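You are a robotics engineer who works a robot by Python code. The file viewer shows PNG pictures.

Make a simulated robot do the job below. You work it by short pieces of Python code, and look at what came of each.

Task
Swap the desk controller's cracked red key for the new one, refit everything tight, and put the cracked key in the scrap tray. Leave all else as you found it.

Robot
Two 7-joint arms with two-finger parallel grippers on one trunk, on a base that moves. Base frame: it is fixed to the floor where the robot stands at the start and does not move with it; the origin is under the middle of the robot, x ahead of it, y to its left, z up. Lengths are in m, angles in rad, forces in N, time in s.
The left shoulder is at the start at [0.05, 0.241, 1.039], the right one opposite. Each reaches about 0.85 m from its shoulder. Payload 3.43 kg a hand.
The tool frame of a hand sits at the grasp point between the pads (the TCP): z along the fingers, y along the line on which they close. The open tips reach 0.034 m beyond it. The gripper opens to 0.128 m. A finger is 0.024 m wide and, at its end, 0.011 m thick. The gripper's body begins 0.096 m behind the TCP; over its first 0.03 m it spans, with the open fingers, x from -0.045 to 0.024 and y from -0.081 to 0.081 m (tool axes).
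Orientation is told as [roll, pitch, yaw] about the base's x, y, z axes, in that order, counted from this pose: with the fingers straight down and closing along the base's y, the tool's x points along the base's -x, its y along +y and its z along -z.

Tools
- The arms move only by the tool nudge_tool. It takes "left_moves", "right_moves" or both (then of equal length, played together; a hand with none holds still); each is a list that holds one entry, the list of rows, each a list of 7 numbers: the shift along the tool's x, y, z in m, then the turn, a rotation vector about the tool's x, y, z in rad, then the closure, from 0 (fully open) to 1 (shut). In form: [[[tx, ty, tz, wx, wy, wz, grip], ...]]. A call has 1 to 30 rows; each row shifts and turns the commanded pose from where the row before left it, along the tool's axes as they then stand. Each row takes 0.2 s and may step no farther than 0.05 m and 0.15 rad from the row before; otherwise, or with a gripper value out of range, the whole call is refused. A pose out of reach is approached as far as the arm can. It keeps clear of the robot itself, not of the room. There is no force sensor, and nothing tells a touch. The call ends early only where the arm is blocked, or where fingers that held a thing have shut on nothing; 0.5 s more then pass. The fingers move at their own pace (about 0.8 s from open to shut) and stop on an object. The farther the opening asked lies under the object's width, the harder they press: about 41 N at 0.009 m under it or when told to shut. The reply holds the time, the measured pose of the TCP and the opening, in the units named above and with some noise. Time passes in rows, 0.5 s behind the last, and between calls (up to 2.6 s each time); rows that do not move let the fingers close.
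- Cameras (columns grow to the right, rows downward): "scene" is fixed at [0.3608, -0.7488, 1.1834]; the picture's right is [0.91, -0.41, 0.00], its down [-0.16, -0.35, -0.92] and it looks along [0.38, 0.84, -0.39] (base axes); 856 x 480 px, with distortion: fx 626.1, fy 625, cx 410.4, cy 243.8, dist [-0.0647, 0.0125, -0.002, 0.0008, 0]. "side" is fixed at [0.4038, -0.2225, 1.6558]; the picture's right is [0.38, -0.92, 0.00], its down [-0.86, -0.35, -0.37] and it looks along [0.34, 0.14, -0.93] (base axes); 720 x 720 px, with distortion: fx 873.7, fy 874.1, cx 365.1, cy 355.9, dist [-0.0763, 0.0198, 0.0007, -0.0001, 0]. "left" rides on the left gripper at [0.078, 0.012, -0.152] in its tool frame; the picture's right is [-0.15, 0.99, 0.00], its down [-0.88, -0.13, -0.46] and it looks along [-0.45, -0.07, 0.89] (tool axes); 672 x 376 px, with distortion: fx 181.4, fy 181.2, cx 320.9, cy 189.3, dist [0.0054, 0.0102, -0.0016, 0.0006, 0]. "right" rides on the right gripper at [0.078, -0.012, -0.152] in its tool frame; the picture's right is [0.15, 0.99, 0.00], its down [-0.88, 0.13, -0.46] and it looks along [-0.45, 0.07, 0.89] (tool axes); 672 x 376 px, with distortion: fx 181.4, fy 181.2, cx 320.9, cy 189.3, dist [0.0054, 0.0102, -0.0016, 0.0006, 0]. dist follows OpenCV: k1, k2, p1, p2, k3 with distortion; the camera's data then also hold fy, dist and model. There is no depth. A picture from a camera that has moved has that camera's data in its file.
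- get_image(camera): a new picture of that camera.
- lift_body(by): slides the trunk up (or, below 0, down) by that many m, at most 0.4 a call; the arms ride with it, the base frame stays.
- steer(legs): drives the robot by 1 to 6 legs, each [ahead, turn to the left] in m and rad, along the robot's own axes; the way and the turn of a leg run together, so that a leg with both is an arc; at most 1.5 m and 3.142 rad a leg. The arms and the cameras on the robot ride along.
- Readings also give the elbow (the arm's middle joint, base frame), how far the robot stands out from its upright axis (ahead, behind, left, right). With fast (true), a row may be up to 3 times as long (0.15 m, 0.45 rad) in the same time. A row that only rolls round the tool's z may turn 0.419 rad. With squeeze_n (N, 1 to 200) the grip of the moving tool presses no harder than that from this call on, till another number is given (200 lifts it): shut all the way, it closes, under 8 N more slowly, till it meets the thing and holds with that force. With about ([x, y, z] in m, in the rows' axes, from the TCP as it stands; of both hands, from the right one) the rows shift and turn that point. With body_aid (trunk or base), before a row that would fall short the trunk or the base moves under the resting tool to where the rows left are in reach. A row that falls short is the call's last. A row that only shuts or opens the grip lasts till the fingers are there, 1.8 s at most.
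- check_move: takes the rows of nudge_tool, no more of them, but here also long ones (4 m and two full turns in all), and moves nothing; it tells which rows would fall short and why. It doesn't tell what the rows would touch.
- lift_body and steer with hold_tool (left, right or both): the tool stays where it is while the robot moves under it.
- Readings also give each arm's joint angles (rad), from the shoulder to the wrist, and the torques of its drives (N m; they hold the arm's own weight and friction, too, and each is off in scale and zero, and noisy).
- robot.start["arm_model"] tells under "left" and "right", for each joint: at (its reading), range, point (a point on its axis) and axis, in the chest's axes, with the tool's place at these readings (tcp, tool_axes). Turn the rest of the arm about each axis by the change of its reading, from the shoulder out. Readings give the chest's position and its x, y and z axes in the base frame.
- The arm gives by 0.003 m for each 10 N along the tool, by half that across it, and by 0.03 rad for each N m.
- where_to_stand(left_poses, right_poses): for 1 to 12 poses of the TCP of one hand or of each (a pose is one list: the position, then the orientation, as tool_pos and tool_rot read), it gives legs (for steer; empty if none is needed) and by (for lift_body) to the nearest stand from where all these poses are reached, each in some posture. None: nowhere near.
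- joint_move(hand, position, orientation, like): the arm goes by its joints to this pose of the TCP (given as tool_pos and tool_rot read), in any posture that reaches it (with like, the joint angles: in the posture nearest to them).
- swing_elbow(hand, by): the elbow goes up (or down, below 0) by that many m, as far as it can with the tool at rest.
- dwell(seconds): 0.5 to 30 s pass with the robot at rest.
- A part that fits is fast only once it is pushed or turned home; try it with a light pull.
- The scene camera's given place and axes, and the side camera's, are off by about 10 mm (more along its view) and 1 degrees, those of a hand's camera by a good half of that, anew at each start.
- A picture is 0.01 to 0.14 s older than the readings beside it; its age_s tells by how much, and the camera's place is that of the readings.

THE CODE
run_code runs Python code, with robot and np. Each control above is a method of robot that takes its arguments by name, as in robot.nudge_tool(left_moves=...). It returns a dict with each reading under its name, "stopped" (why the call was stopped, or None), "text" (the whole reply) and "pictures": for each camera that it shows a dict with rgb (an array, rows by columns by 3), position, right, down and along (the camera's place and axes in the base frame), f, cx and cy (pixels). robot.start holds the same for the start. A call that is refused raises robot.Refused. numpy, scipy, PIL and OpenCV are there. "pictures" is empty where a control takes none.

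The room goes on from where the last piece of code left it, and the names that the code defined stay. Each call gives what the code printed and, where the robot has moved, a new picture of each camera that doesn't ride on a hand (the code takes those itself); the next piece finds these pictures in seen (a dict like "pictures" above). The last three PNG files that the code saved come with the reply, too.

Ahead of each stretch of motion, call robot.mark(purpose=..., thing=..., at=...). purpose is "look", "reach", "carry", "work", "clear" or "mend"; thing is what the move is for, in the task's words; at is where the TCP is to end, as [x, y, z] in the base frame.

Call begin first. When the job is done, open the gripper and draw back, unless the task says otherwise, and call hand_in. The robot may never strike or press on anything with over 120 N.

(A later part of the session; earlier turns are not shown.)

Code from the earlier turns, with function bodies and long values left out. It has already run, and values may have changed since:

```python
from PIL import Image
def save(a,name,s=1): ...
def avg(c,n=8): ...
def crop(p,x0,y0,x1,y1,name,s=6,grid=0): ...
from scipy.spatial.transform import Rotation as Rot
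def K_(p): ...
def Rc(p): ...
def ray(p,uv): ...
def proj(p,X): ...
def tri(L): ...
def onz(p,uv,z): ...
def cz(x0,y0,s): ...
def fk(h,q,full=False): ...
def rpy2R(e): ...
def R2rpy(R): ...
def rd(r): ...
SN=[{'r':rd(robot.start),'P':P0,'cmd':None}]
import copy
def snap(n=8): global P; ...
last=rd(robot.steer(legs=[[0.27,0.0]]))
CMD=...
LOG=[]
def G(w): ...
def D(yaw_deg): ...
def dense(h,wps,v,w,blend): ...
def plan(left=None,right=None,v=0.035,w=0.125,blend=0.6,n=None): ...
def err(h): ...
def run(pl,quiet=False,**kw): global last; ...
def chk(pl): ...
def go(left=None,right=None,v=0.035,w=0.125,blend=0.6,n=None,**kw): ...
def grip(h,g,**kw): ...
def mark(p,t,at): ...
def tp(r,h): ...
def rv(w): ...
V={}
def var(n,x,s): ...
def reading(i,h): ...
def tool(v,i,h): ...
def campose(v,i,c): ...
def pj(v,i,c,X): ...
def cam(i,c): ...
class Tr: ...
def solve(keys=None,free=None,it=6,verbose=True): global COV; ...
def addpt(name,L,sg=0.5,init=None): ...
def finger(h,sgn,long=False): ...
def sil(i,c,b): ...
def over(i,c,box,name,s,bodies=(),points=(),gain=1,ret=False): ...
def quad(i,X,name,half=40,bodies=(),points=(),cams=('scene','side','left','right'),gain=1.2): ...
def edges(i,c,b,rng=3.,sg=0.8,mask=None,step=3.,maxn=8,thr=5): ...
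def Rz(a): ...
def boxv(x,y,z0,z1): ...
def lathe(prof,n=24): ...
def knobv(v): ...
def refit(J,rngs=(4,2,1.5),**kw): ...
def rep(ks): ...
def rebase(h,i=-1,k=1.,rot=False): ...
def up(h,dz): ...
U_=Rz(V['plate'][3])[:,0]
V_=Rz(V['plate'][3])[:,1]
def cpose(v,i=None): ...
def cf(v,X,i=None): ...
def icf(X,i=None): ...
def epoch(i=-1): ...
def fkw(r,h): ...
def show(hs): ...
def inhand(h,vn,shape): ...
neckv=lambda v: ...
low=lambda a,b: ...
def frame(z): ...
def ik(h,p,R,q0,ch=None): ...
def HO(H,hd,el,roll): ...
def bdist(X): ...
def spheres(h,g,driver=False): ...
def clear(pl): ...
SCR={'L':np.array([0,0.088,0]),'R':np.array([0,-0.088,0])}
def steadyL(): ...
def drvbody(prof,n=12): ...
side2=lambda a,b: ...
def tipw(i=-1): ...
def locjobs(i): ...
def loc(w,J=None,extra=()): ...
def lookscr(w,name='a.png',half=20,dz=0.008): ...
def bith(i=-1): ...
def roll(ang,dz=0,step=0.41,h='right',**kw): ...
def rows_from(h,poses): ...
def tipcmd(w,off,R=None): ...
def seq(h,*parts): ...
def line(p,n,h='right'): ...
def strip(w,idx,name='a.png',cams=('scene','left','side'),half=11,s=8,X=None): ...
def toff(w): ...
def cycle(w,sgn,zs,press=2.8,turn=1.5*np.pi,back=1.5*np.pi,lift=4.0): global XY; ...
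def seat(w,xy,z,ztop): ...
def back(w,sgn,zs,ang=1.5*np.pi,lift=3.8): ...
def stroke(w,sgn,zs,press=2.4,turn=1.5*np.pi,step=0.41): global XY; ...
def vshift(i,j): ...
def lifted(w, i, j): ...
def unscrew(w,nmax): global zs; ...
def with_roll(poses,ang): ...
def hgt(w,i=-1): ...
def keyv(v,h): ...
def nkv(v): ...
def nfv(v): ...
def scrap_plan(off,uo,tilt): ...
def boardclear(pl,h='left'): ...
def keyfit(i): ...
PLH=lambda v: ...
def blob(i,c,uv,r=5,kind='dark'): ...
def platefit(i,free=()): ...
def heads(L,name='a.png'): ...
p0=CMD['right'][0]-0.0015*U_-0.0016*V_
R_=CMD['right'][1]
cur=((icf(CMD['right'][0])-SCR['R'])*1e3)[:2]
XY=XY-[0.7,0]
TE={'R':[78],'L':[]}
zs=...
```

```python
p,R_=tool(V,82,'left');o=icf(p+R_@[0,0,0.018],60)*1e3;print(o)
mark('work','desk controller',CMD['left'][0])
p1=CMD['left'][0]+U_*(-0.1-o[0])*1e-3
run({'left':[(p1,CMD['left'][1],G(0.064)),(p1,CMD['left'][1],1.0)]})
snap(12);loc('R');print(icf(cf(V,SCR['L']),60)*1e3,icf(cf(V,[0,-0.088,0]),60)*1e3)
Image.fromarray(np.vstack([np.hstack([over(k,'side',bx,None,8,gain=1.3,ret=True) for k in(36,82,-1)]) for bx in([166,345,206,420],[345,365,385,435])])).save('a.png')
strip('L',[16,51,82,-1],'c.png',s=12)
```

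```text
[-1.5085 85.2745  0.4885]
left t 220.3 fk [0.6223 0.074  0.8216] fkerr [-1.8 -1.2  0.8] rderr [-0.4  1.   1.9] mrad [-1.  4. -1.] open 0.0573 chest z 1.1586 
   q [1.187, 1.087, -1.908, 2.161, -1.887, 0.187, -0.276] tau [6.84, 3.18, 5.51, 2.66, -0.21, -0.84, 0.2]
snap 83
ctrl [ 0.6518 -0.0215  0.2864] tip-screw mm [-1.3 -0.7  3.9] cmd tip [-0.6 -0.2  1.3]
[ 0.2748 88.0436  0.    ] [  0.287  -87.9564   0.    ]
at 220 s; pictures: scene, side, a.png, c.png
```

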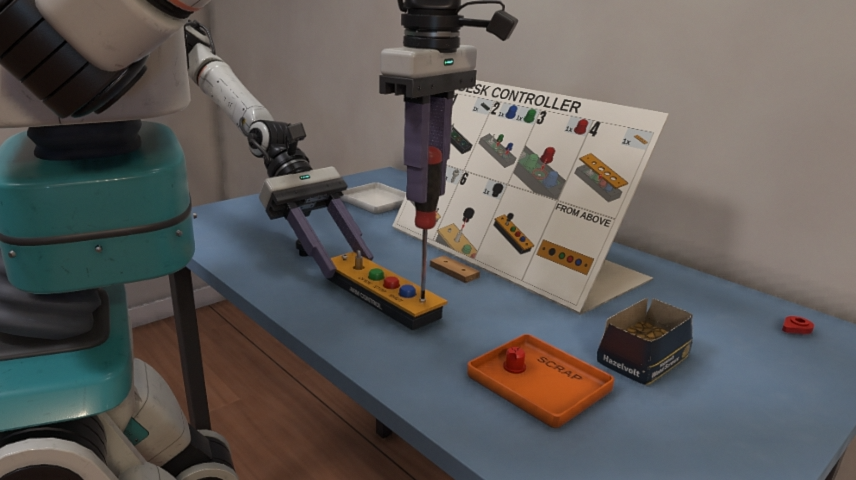

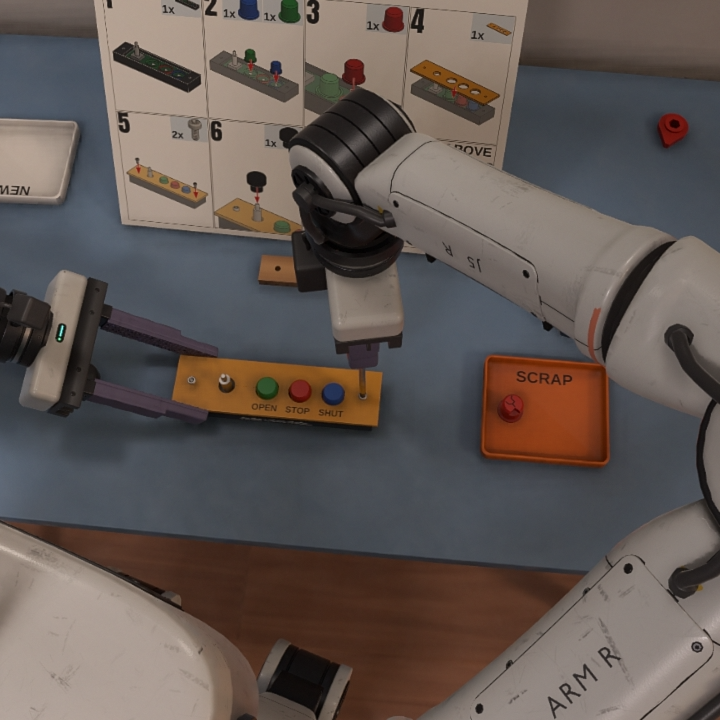

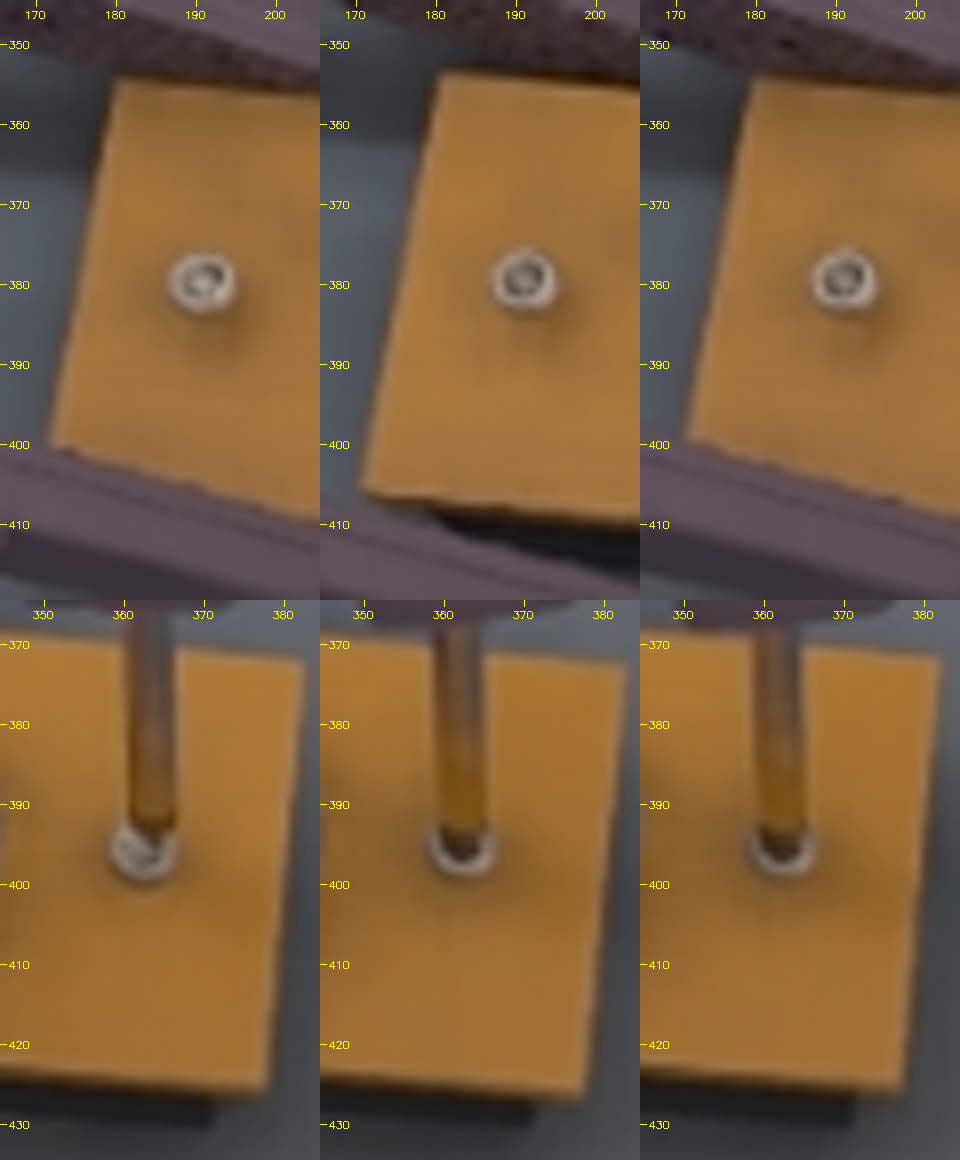

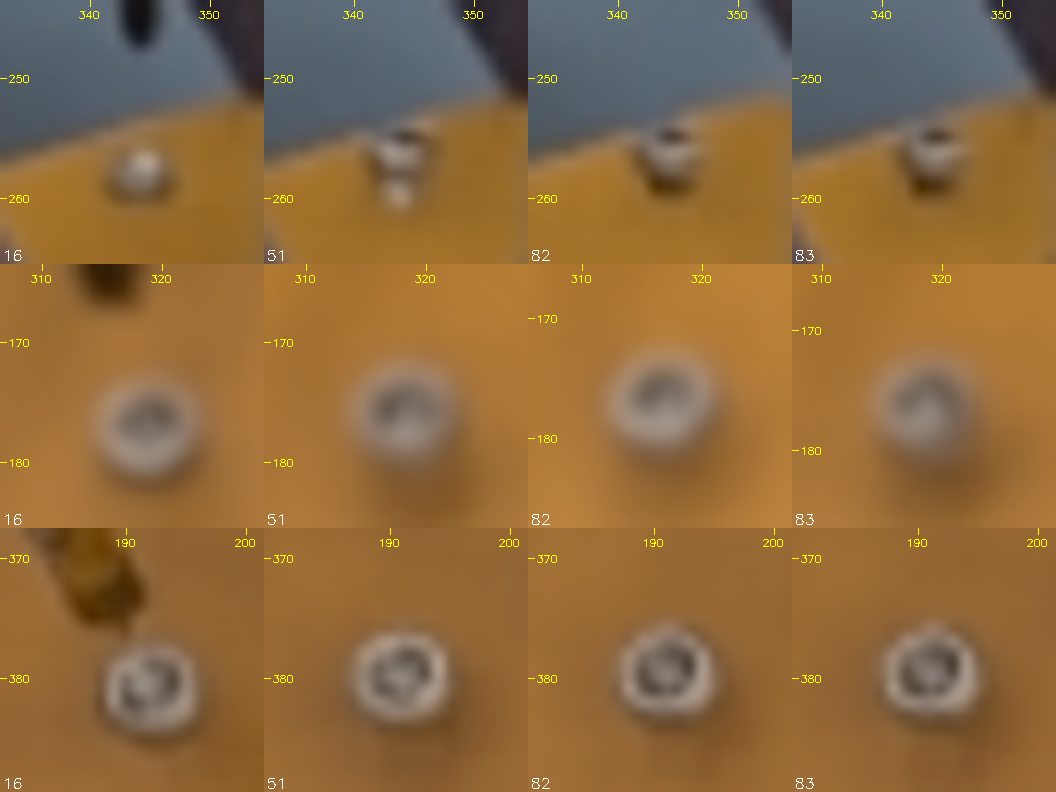

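```python
SCR['R']=np.array([0.0002,-0.0877,0])
mark('work','right screw',tipcmd('R',[0,0,2]))
for k in range(2):
    back('R',-1,zs);stroke('R',-1,zs,press=3.2,turn=1.5*np.pi);zs=hgt('R');TE['R'].append(len(SN)-1);print('HEIGHT',zs)
    if abs(last['right_joint torques'][6]+0.1)>0.2: break
strip('R',[36]+TE['R'],s=10)
```

```text
snap 84
ctrl [ 0.652  -0.0213  0.2859] tip-screw mm [-1.4 -0.1  7.5] cmd tip [-0.2 -0.7  7.4]
snap 85
ctrl [ 0.6517 -0.0211  0.286 ] tip-screw mm [ 0.5 -0.3  3.8] cmd tip [ 1.1 -0.8  0.4]
snap 86
ctrl [ 0.6521 -0.0218  0.2864] tip-screw mm [-0.3  0.4  3.3] cmd tip [1.  0.5 0.4]
   bith [ 16.2 126.2] q7 2.25 tau [13.69, -1.22, 3.64, -1.2, -0.66, 0.02, -0.05] open 0.0284
HEIGHT 3.09
snap 87
ctrl [ 0.6522 -0.0218  0.2857] tip-screw mm [ 0.7 -1.   8.1] cmd tip [ 0.5 -0.6  6.9]
snap 88
ctrl [ 0.6522 -0.0219  0.287 ] tip-screw mm [-0.1  0.6  2.7] cmd tip [ 0.   0.6 -0.1]
   bith [ 15.8 125.6] q7 2.265 tau [13.37, -1.22, 4.81, -1.13, -0.35, 0.14, -0.14] open 0.0284
HEIGHT 2.56
at 234 s; pictures: scene, side, a.png
```

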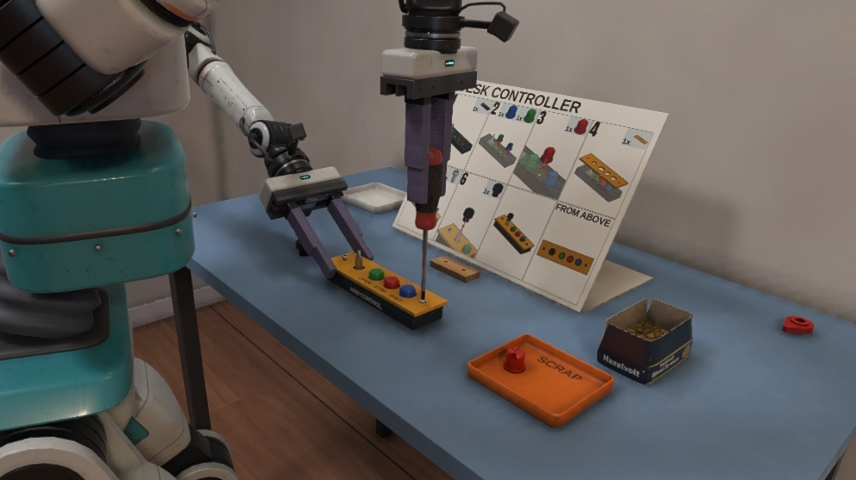

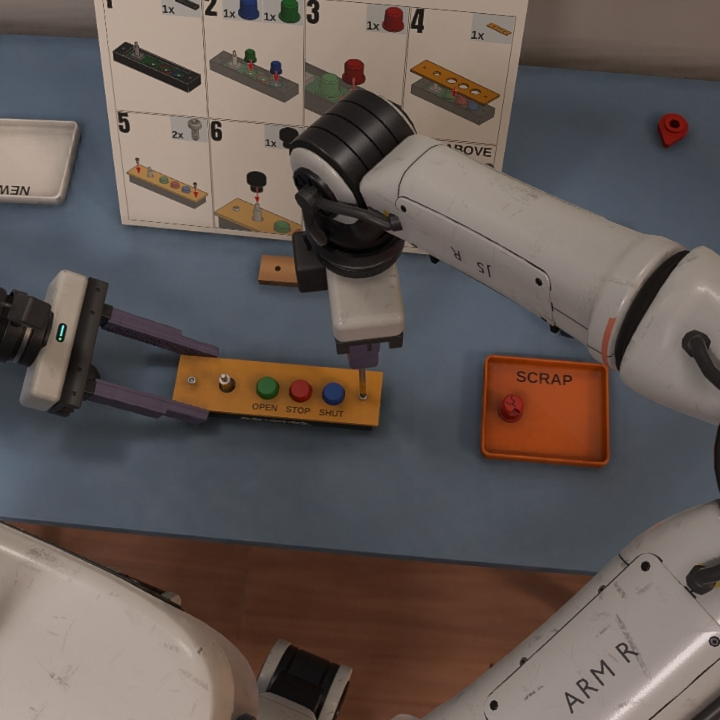

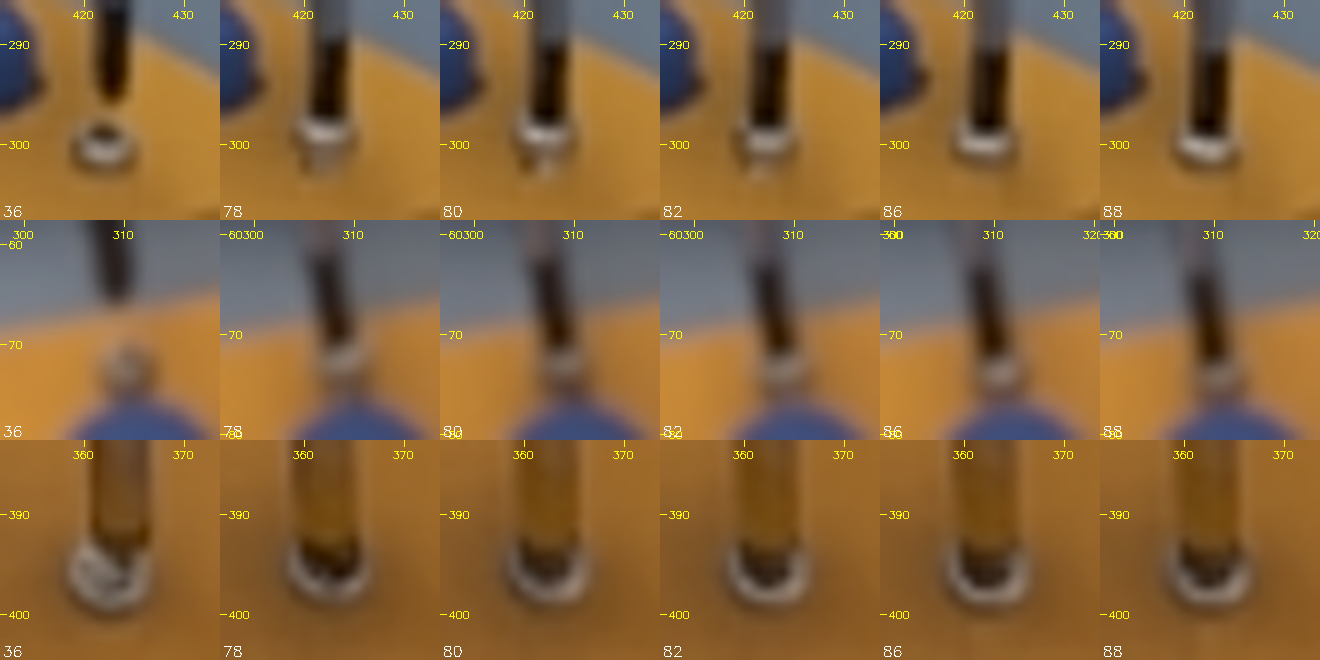

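```python
def yawerr(): return Rot.from_matrix(fkw(last,'right')[1]@CMD['right'][1].T).as_rotvec()[2]
def finish(w,step=0.35,nmax=9,thr=0.12):
    for k in range(nmax):
        if last['right_joint angles'][6]+step>2.9: print('range end');break
        run({'right':roll(-step,step=0.2)},quiet=True)
        t=last['right_joint torques'][6];print(k,'q7',last['right_joint angles'][6],'tau7',t,'lag mrad',round(yawerr()*1e3),'z',round((fkw(last,'right')[0][2]-CMD['right'][0][2])*1e3,1),'left',last['left_joint torques'][3:])
        if t>thr: break
back('R',-1,zs);stroke('R',-1,zs,press=5.5,turn=2.5);zs=hgt('R');print('HEIGHT',zs)
if last['right_joint torques'][6]<0.12: finish('R')
snap();loc('R');print(hgt('R'))
strip('R',[36,37,38,88,-1],s=12)
```

```text
snap 89
ctrl [ 0.6524 -0.0218  0.286 ] tip-screw mm [ 2.2 -0.5  6.4] cmd tip [-0.  -0.1  6.4]
snap 90
ctrl [ 0.6521 -0.0215  0.2858] tip-screw mm [0.4 0.3 2.4] cmd tip [-1.5 -0.1 -2.9]
snap 91
ctrl [ 0.652  -0.0213  0.2868] tip-screw mm [-0.4 -0.5  2.2] cmd tip [-2.1  0.1 -2.9]
   bith [ 15.7 125. ] q7 0.143 tau [10.78, -0.87, 2.98, 0.48, 0.11, 0.06, -0.04] open 0.0284
HEIGHT 2.16
0 q7 0.49 tau7 -0.01 lag mrad 5 z 5.6 left [2.81, -0.16, -1.15, 0.13]
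1 q7 0.834 tau7 0.1 lag mrad 9 z 5.4 left [3.1, -0.15, -1.14, 0.11]
2 q7 1.171 tau7 0.17 lag mrad 5 z 5.8 left [2.95, -0.13, -0.97, 0.13]
snap 92
ctrl [ 0.6521 -0.0216  0.2861] tip-screw mm [-0.8 -0.2  2.4] cmd tip [-1.8  0.6 -2.9]
2.29
at 243 s; pictures: scene, side, a.png
```

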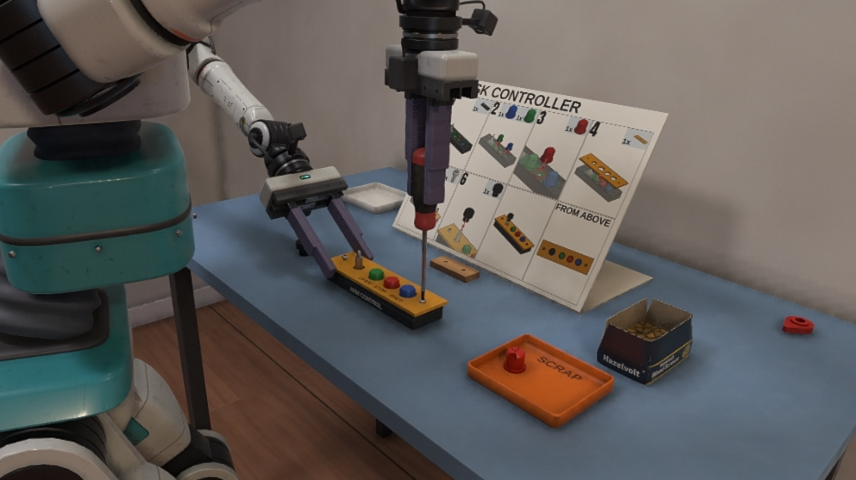

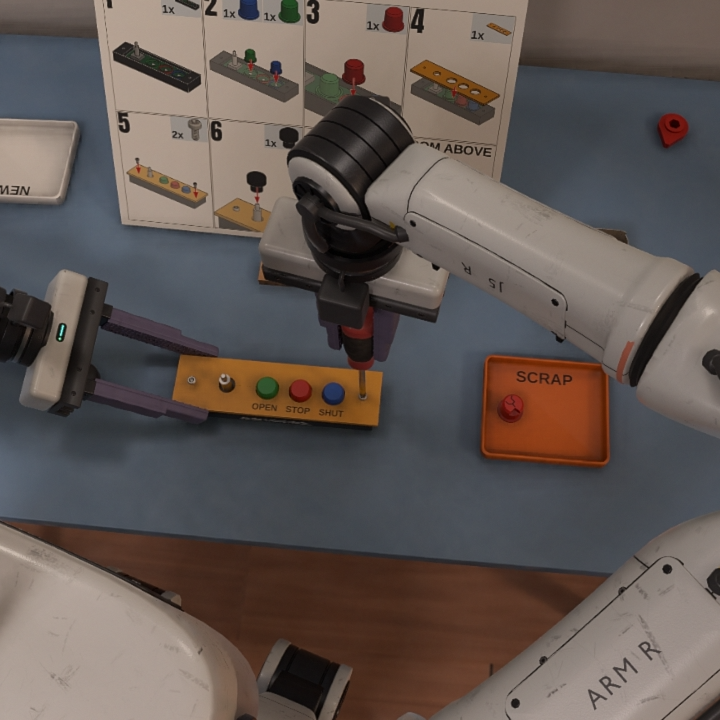

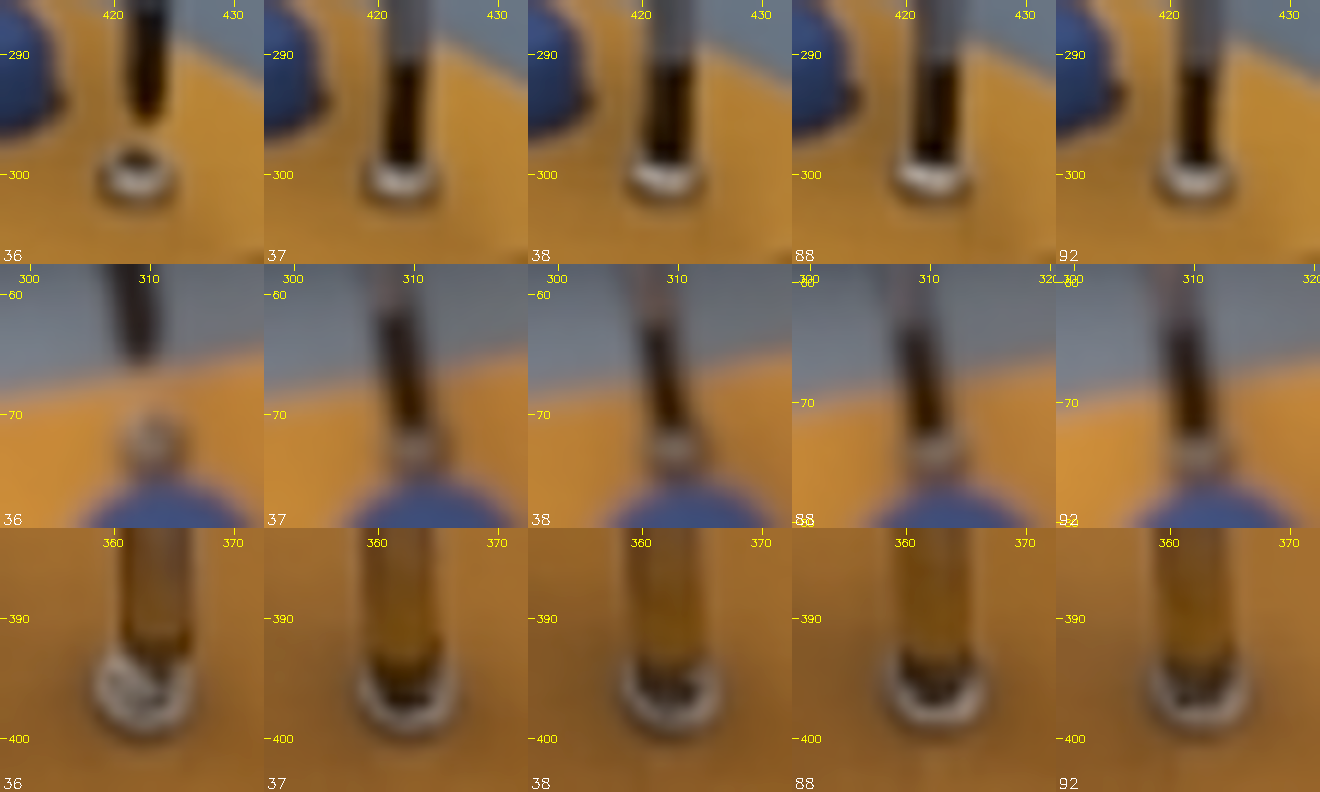

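```python
finish('R',step=0.25,nmax=4,thr=0.5)
snap();loc('R');print(hgt('R'));show(['right'])
Image.fromarray(np.hstack([over(k,'right',[285,130,355,220],None,6,gain=1.3,ret=True) for k in(88,92,-1)])).save('b.png')
strip('R',[36,37,88,92,-1],s=12)
```

```text
0 q7 1.405 tau7 0.23 lag mrad 15 z 5.6 left [2.9, -0.16, -0.97, 0.12]
1 q7 1.656 tau7 0.27 lag mrad 12 z 5.6 left [2.88, -0.26, -0.87, 0.17]
2 q7 1.895 tau7 0.25 lag mrad 10 z 5.5 left [2.78, -0.25, -0.89, 0.09]
3 q7 2.129 tau7 0.29 lag mrad 12 z 4.5 left [2.17, -0.3, -0.68, 0.15]
snap 93
ctrl [ 0.6525 -0.0217  0.2869] tip-screw mm [-0.5  0.4  1.9] cmd tip [-1.8  0.8 -2.9]
1.77
right t 245.9 fk [ 0.6767 -0.1057  0.9878] fkerr [1.4 0.2 4.5] rderr [0.8 0.6 4.6] mrad [-2. -5. 12.] open 0.0284 chest z 1.1587 
   q [2.14, 0.494, -2.03, 1.902, -1.143, 1.276, 2.129] tau [11.44, -0.48, 2.74, -0.85, 0.05, 0.28, 0.29]
at 246 s; pictures: scene, side, b.png, a.png
```

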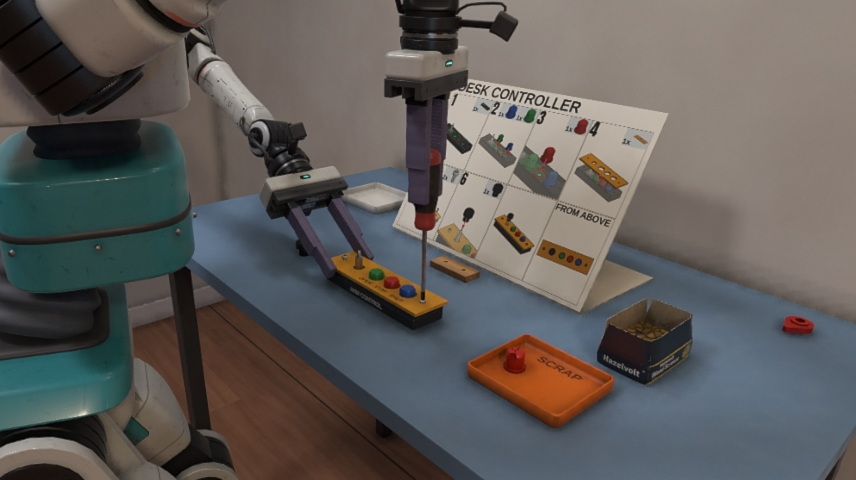

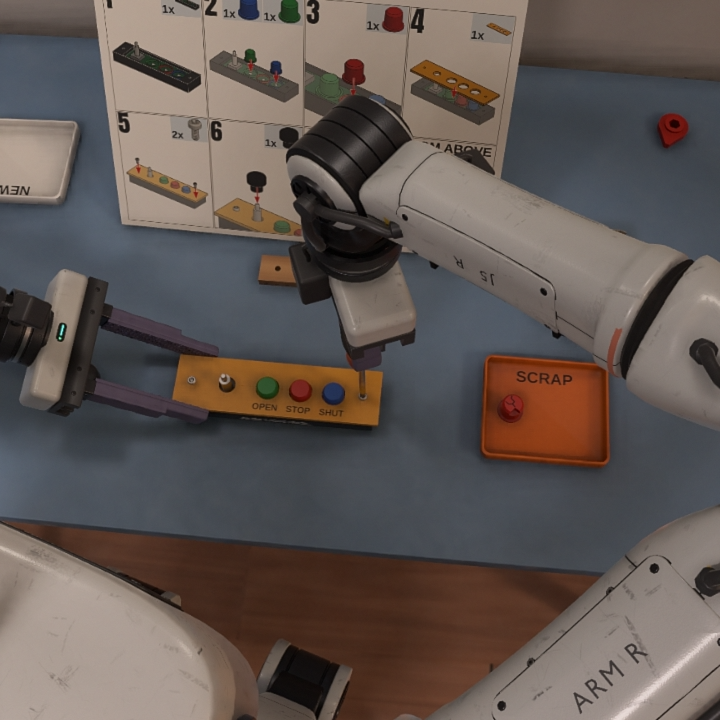

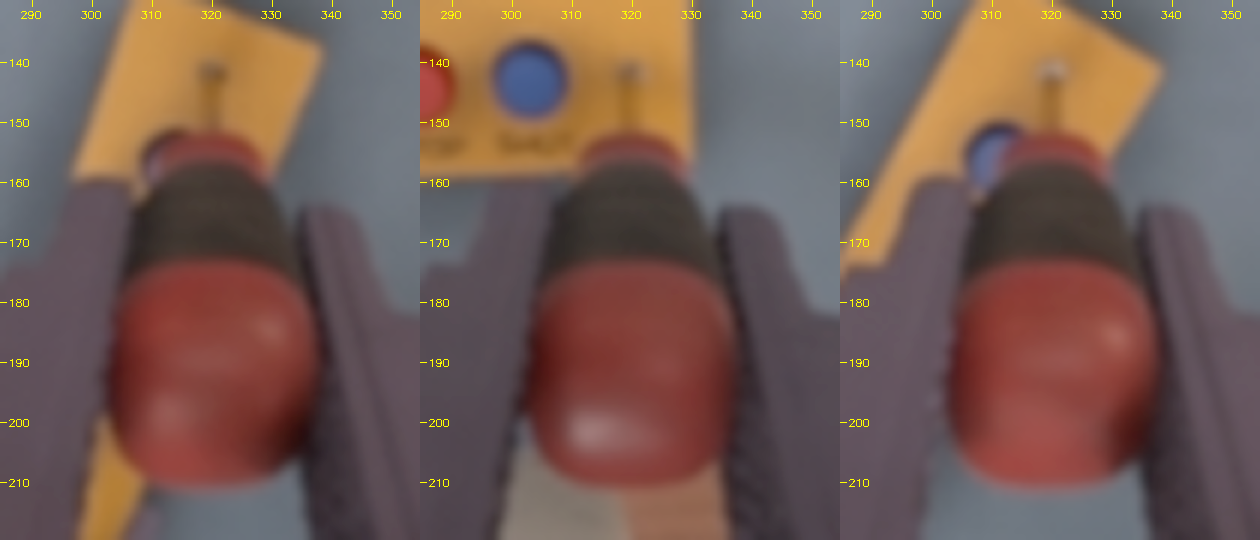

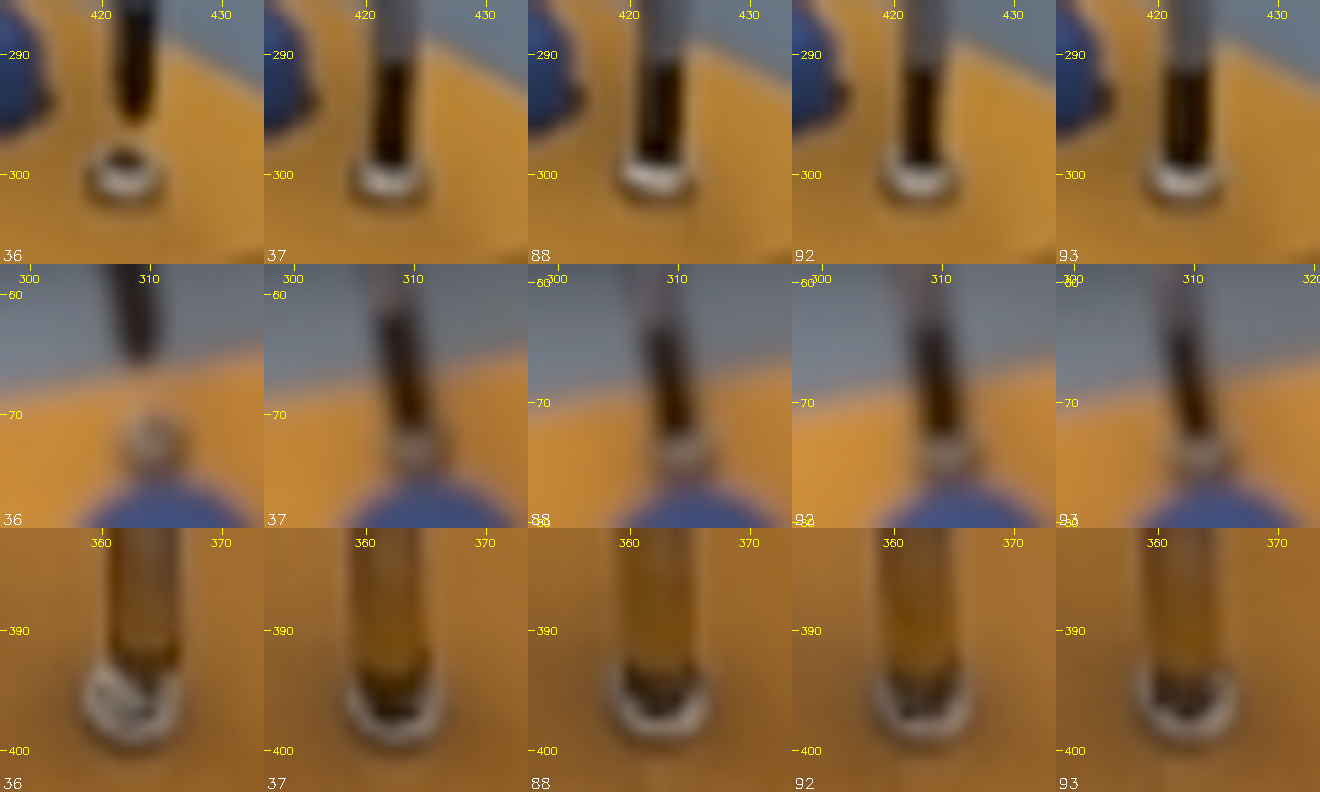

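```python
for k in range(2):
    finish('R',step=0.25,nmax=1,thr=0.5);snap();loc('R');print(hgt('R'),bith())
    if last['right_joint torques'][6]>0.45 or last['right_joint torques'][6]<0.15: break
strip('R',[37,92,93,-2,-1],s=12)
```

```text
0 q7 2.368 tau7 0.37 lag mrad 15 z 4.2 left [2.26, -0.11, -0.72, 0.09]
snap 94
ctrl [ 0.6525 -0.0217  0.2864] tip-screw mm [-0.5  0.6  2. ] cmd tip [-1.8  0.7 -2.9]
1.78 [ 14.9 124.8]
0 q7 2.602 tau7 0.27 lag mrad 16 z 3.8 left [1.73, -0.3, -0.43, 0.14]
snap 95
ctrl [ 0.6526 -0.0218  0.2849] tip-screw mm [-0.4  0.6  2.1] cmd tip [-1.7  0.7 -2.9]
1.75 [ 14.7 124.8]
at 247 s; pictures: scene, side, a.png
```

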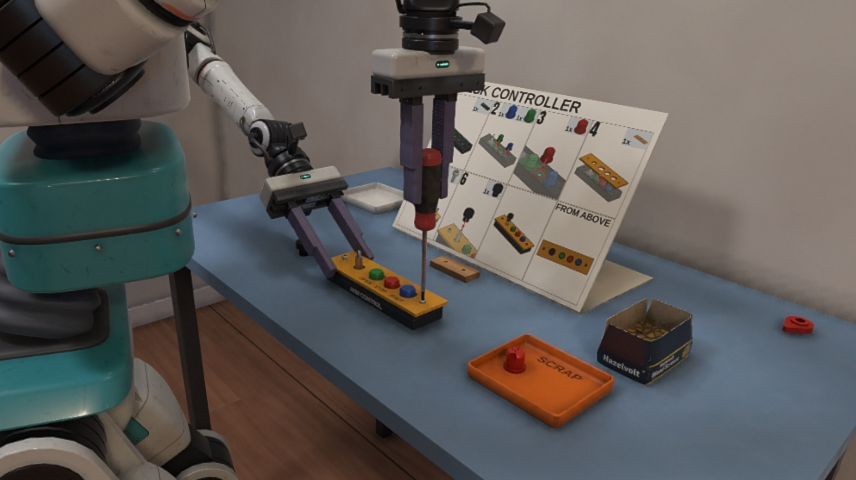

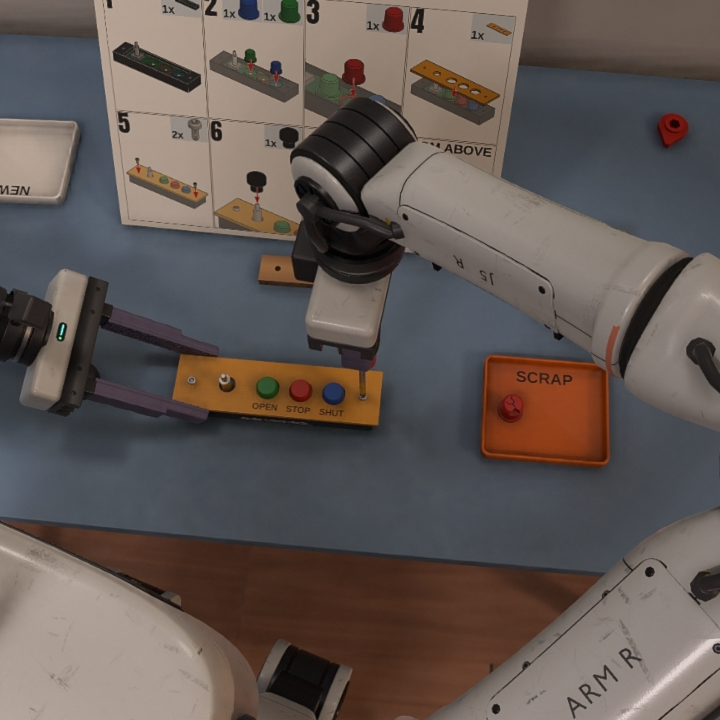

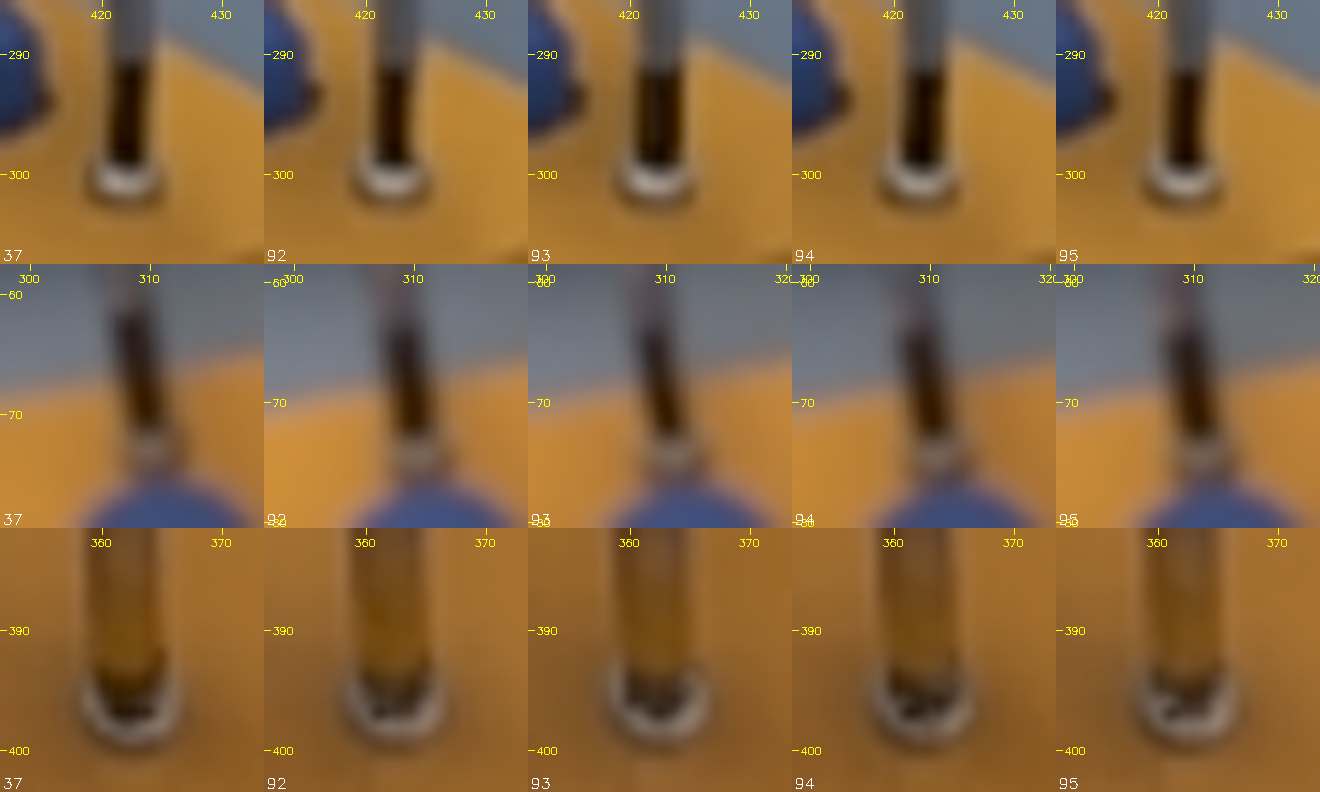

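```python
import inspect
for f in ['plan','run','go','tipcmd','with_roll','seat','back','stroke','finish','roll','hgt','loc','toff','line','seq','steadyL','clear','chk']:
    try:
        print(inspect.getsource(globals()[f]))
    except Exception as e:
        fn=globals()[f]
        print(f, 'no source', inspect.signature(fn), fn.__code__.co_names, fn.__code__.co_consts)
print(XY, CMD['right'], CMD['left'])
print(last['text'])
```

```text
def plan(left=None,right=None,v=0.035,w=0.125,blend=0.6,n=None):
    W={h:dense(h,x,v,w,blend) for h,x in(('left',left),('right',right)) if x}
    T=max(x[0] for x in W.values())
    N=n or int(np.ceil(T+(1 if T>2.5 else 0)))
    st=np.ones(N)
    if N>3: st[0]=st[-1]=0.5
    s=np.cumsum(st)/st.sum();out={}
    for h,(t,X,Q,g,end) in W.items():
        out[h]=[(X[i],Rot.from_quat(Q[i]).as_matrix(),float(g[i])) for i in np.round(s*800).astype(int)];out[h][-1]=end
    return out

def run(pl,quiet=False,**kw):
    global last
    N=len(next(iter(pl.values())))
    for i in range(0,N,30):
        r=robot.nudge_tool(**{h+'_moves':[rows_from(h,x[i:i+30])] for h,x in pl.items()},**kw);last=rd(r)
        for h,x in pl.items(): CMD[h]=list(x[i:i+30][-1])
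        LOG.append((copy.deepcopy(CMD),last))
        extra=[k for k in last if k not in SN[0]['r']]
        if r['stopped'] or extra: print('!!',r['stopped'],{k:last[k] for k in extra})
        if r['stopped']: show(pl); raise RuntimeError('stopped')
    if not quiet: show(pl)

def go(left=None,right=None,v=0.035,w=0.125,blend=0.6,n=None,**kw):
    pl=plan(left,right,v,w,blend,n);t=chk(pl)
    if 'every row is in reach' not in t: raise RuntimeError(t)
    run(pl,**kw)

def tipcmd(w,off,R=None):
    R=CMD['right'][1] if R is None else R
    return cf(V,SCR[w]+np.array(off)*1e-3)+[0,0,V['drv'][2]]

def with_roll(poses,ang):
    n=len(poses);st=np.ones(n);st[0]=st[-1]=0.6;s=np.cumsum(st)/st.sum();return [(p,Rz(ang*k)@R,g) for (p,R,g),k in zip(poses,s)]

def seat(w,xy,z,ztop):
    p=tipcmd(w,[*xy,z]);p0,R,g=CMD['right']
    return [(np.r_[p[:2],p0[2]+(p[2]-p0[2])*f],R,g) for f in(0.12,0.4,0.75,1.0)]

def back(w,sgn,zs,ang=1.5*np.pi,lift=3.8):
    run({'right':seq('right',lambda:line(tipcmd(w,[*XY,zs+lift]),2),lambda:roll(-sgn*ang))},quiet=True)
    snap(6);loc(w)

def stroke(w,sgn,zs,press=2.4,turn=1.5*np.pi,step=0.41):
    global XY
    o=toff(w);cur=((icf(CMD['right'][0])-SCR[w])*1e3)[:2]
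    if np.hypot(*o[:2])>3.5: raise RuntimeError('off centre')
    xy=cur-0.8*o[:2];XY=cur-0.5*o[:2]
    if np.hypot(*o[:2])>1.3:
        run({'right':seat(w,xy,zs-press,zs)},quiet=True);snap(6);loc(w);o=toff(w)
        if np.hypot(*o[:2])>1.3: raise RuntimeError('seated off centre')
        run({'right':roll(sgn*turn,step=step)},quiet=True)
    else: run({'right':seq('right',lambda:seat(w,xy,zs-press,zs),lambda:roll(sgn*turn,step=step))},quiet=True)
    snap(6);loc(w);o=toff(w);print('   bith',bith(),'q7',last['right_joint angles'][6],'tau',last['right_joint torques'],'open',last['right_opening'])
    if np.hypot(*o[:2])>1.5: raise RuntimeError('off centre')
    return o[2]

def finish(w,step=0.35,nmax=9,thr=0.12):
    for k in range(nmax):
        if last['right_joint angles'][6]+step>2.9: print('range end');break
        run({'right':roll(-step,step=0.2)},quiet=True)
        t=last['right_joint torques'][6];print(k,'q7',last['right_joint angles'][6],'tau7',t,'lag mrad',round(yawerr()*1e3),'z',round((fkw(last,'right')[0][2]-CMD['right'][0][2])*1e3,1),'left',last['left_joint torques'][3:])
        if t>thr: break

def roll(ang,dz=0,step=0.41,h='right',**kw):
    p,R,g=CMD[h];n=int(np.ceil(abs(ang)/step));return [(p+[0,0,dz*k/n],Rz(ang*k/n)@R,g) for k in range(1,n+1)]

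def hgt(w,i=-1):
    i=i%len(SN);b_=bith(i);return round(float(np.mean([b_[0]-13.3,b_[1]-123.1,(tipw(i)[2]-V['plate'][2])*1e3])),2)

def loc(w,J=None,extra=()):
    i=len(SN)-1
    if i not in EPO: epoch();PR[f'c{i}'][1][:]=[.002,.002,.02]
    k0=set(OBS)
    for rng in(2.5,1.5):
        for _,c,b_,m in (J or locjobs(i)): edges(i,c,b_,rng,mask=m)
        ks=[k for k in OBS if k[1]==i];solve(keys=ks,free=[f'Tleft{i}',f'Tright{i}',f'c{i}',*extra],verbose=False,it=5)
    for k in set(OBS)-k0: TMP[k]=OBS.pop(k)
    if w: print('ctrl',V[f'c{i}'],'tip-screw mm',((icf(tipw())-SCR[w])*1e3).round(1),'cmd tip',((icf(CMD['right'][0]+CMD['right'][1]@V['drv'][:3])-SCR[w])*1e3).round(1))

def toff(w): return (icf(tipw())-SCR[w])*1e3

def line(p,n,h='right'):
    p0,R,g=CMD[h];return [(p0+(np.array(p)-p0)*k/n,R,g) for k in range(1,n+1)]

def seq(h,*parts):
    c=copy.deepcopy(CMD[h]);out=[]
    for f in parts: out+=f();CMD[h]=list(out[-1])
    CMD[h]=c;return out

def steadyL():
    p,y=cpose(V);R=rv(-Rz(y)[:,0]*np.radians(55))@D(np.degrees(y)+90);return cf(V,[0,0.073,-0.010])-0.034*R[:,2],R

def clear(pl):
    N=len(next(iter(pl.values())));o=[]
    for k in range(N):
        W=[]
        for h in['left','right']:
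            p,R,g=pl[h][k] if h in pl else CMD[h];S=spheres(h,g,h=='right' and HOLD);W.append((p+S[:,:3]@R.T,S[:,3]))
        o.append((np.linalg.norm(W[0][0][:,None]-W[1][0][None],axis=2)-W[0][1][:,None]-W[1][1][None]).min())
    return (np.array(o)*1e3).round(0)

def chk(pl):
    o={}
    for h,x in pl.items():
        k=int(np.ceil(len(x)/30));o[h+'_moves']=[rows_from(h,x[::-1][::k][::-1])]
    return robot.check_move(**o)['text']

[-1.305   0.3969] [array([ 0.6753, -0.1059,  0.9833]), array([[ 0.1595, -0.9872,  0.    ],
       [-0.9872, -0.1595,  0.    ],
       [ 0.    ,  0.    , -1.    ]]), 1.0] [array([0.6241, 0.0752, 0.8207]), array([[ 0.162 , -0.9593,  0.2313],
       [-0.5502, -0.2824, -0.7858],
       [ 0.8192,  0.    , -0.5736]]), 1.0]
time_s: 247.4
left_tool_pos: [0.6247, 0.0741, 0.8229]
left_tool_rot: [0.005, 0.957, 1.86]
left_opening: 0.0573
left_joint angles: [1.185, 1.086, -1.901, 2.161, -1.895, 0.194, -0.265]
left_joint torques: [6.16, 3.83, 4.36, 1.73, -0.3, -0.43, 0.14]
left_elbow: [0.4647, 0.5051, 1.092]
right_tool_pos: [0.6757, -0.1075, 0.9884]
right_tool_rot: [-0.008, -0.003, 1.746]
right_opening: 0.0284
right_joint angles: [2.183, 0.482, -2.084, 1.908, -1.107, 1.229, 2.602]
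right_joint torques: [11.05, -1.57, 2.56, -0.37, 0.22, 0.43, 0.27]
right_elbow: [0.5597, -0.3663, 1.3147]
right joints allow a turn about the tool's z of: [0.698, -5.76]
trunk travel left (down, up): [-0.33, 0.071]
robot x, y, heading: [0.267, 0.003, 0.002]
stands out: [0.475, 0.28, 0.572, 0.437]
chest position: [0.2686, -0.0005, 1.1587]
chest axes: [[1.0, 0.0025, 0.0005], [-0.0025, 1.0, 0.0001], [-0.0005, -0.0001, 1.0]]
at 247 s; pictures: none, as the robot has not moved
```

```python
R0=CMD['right'][1]
XY=np.array([0.,0.])
p0=CMD['right'][0]
lift_=line(p0+[0,0,0.014],2)
c=copy.deepcopy(CMD['right']);CMD['right']=list(lift_[-1])
pl=plan(right=[(tipcmd('R',[0,5,52]),R0,1.0),(tipcmd('L',[0,0,56]),R0,1.0),(tipcmd('L',[0,0,13]),R0,1.0)],n=15)
CMD['right']=c
pl={'right':lift_+with_roll(pl['right'],5.55)}
print(chk(pl));print(clear(pl))
for p,R,g in pl['right']: print(((icf(p+R@V['drv'][:3]))*1e3).round(0), round(np.degrees(np.arctan2(R[1,1],R[0,1]))-90))
print(boardclear(pl))
```

```text
every row is in reach
[154. 155. 154. 153. 147. 136. 121. 105.  89.  74.  61.  51.  40.  29.  16.   3.  -1.]
[ -2. -87.   4.] -261
[ -2. -87.  11.] -261
[ -1. -85.  20.] -247
[ -0. -81.  35.] -225
[ -0. -72.  46.] -203
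[  0. -58.  51.] -180
[ -0. -42.  53.] -158
[ -0. -24.  53.] -135
[-0. -6. 54.] -113
[-0. 13. 54.] -91
[-0. 31. 55.] -68
[-0. 49. 55.] -46
[-0. 65. 54.] -23
[ 0. 78. 49.] -1
[ 0. 85. 38.] 21
[ 0. 87. 22.] 44
[ 0. 88. 13.] 57
Traceback (most recent call last):
  File "code82", line 11, in <module>
    print(boardclear(pl))
          ~~~~~~~~~~^^^^
  File "code60", line 11, in boardclear
    for p,R,g in pl[h]:
                 ~~^^^
KeyError: 'left'
at 247 s; pictures: scene, side
```

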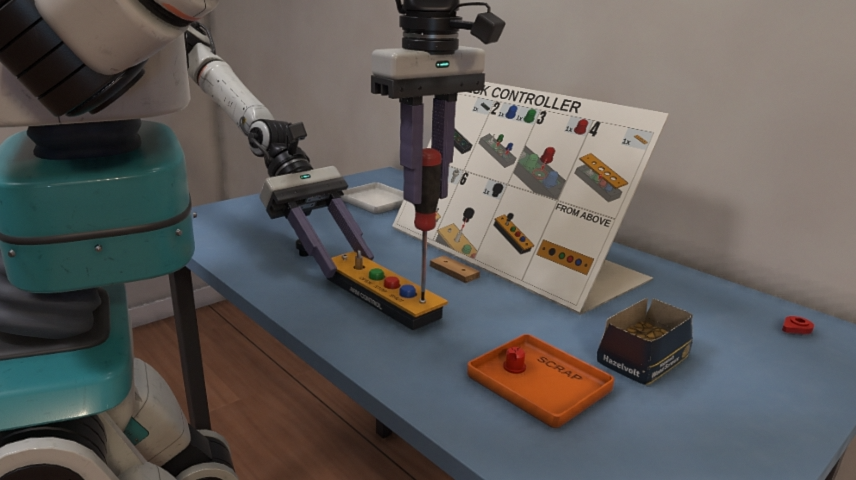

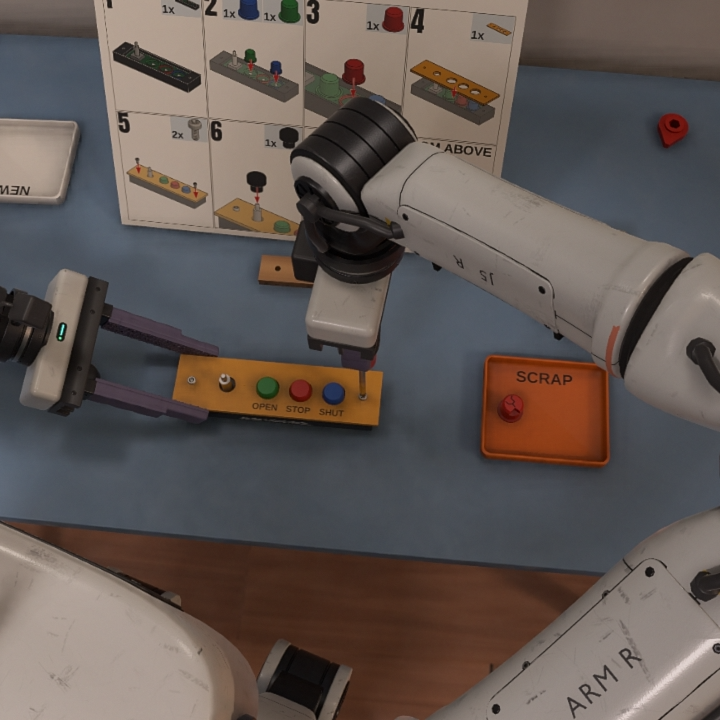

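```python
for k,(c,l) in enumerate(LOG):
    p,R,g=c['right'];t=icf(p+R@V['drv'][:3])*1e3
    if abs(t[1]-88)<6 and abs(t[0])<6 and t[2]<30: print(k,l['time_s'],t.round(1),round(np.degrees(np.arctan2(R[1,1],R[0,1]))-90),l['right_joint angles'][6],c['left'][0],clear({'right':[c['right']],'left':[c['left']]}))
```

```text
5 16.3 [  -3.6   93.3 -100.9] -73 -1.395 [0.6357 0.0287 0.8717] [31.]
6 17.3 [  -3.6   93.3 -100.9] -73 -1.395 [0.6357 0.0287 0.8717] [31.]
7 18.2 [  -3.6   93.3 -103.9] -73 -1.4 [0.6357 0.0287 0.8747] [34.]
8 19.1 [  -3.6   93.3 -104.9] -73 -1.395 [0.6357 0.0287 0.8817] [38.]
9 20.0 [  -3.6   93.3 -101.9] -73 -1.395 [0.6357 0.0287 0.8957] [44.]
10 21.6 [  -3.6   93.3 -101.9] -73 -1.407 [0.595  0.175  0.8646] [158.]
23 47.9 [-0.5 88.1 21.3] -232 2.416 [0.6178 0.0942 0.8504] [34.]
24 49.0 [-0.5 88.1 21.3] -232 2.423 [0.6231 0.0743 0.8211] [30.]
25 50.2 [-0.5 88.1 21.3] -232 2.423 [0.6231 0.0743 0.8211] [2.]
26 51.5 [-0.7 88.5  5.3] -232 2.436 [0.6231 0.0743 0.8211] [-5.]
27 52.7 [-0.5 87.4 -0.7] -232 2.435 [0.6231 0.0743 0.8211] [-8.]
28 54.5 [-1.  87.4 -0.7] -135 0.801 [0.6231 0.0743 0.8211] [-8.]
29 56.7 [-0.4 87.  -0.7] 69 -2.707 [0.6231 0.0743 0.8211] [-8.]
30 60.0 [-0.5 88.2  6.5] -201 1.913 [0.6231 0.0743 0.8211] [-4.]
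31 63.2 [-0.4 87.5  0.3] 54 -2.443 [0.6231 0.0743 0.8211] [-7.]
32 66.5 [-0.4 88.1  7.3] -216 2.152 [0.6231 0.0743 0.8211] [-4.]
33 67.4 [-1.9 89.1  0.9] -216 2.162 [0.6231 0.0743 0.8211] [-7.]
34 70.2 [-1.8 88.6  0.9] 54 -2.435 [0.6231 0.0743 0.8211] [-7.]
35 73.6 [-1.3 88.9  7.8] -216 2.149 [0.6231 0.0743 0.8211] [-3.]
36 77.3 [-1.1 88.1  1.6] 54 -2.443 [0.6231 0.0743 0.8211] [-6.]
37 78.0 [-1.1 88.3  8.4] 54 -2.445 [0.6231 0.0743 0.8211] [-2.]
38 80.9 [-1.2 88.8  8.4] -216 2.142 [0.6231 0.0743 0.8211] [-2.]
39 84.7 [-0.9 87.6  1.9] 54 -2.449 [0.6231 0.0743 0.8211] [-7.]
40 88.0 [-1.  88.3  9. ] -216 2.135 [0.6231 0.0743 0.8211] [-2.]
41 91.5 [-0.2 88.1  2.8] 54 -2.452 [0.6231 0.0743 0.8211] [-6.]
42 94.9 [-0.4 88.4  9. ] -216 2.119 [0.6231 0.0743 0.8211] [-2.]
43 98.5 [-1.2 87.9  2.8] 54 -2.438 [0.6231 0.0743 0.8211] [-6.]
44 99.5 [-0.9 88.  13.5] 54 -2.449 [0.6231 0.0743 0.8211] [-2.]
at 247 s; pictures: none, as the robot has not moved
```

```python
CMD['right']=list(lift_[-1])
pl=plan(right=[(tipcmd('R',[0,5,52]),R0,1.0),(tipcmd('L',[0,0,56]),R0,1.0),(tipcmd('L',[-0.6,0.2,13]),R0,1.0)],n=15)
CMD['right']=c
pl={'right':lift_+with_roll(pl['right'],5.50)}
print(chk(pl),boardclear(pl,'right'))
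assert boardclear(pl,'right').min()>10
mark('reach','left screw',pl['right'][-1][0])
run(pl,fast=True)
snap(6);loc('L');print(hgt('L'))
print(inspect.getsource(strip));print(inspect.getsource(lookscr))
strip('L',[len(SN)-1],'s.png')
```

```text
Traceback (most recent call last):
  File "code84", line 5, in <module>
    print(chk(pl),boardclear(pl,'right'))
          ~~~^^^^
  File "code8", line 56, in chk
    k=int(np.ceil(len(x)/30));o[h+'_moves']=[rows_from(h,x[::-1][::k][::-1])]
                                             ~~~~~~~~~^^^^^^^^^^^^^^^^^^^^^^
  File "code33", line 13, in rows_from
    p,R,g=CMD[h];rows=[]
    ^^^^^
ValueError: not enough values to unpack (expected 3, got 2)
at 247 s; pictures: none, as the robot has not moved
```

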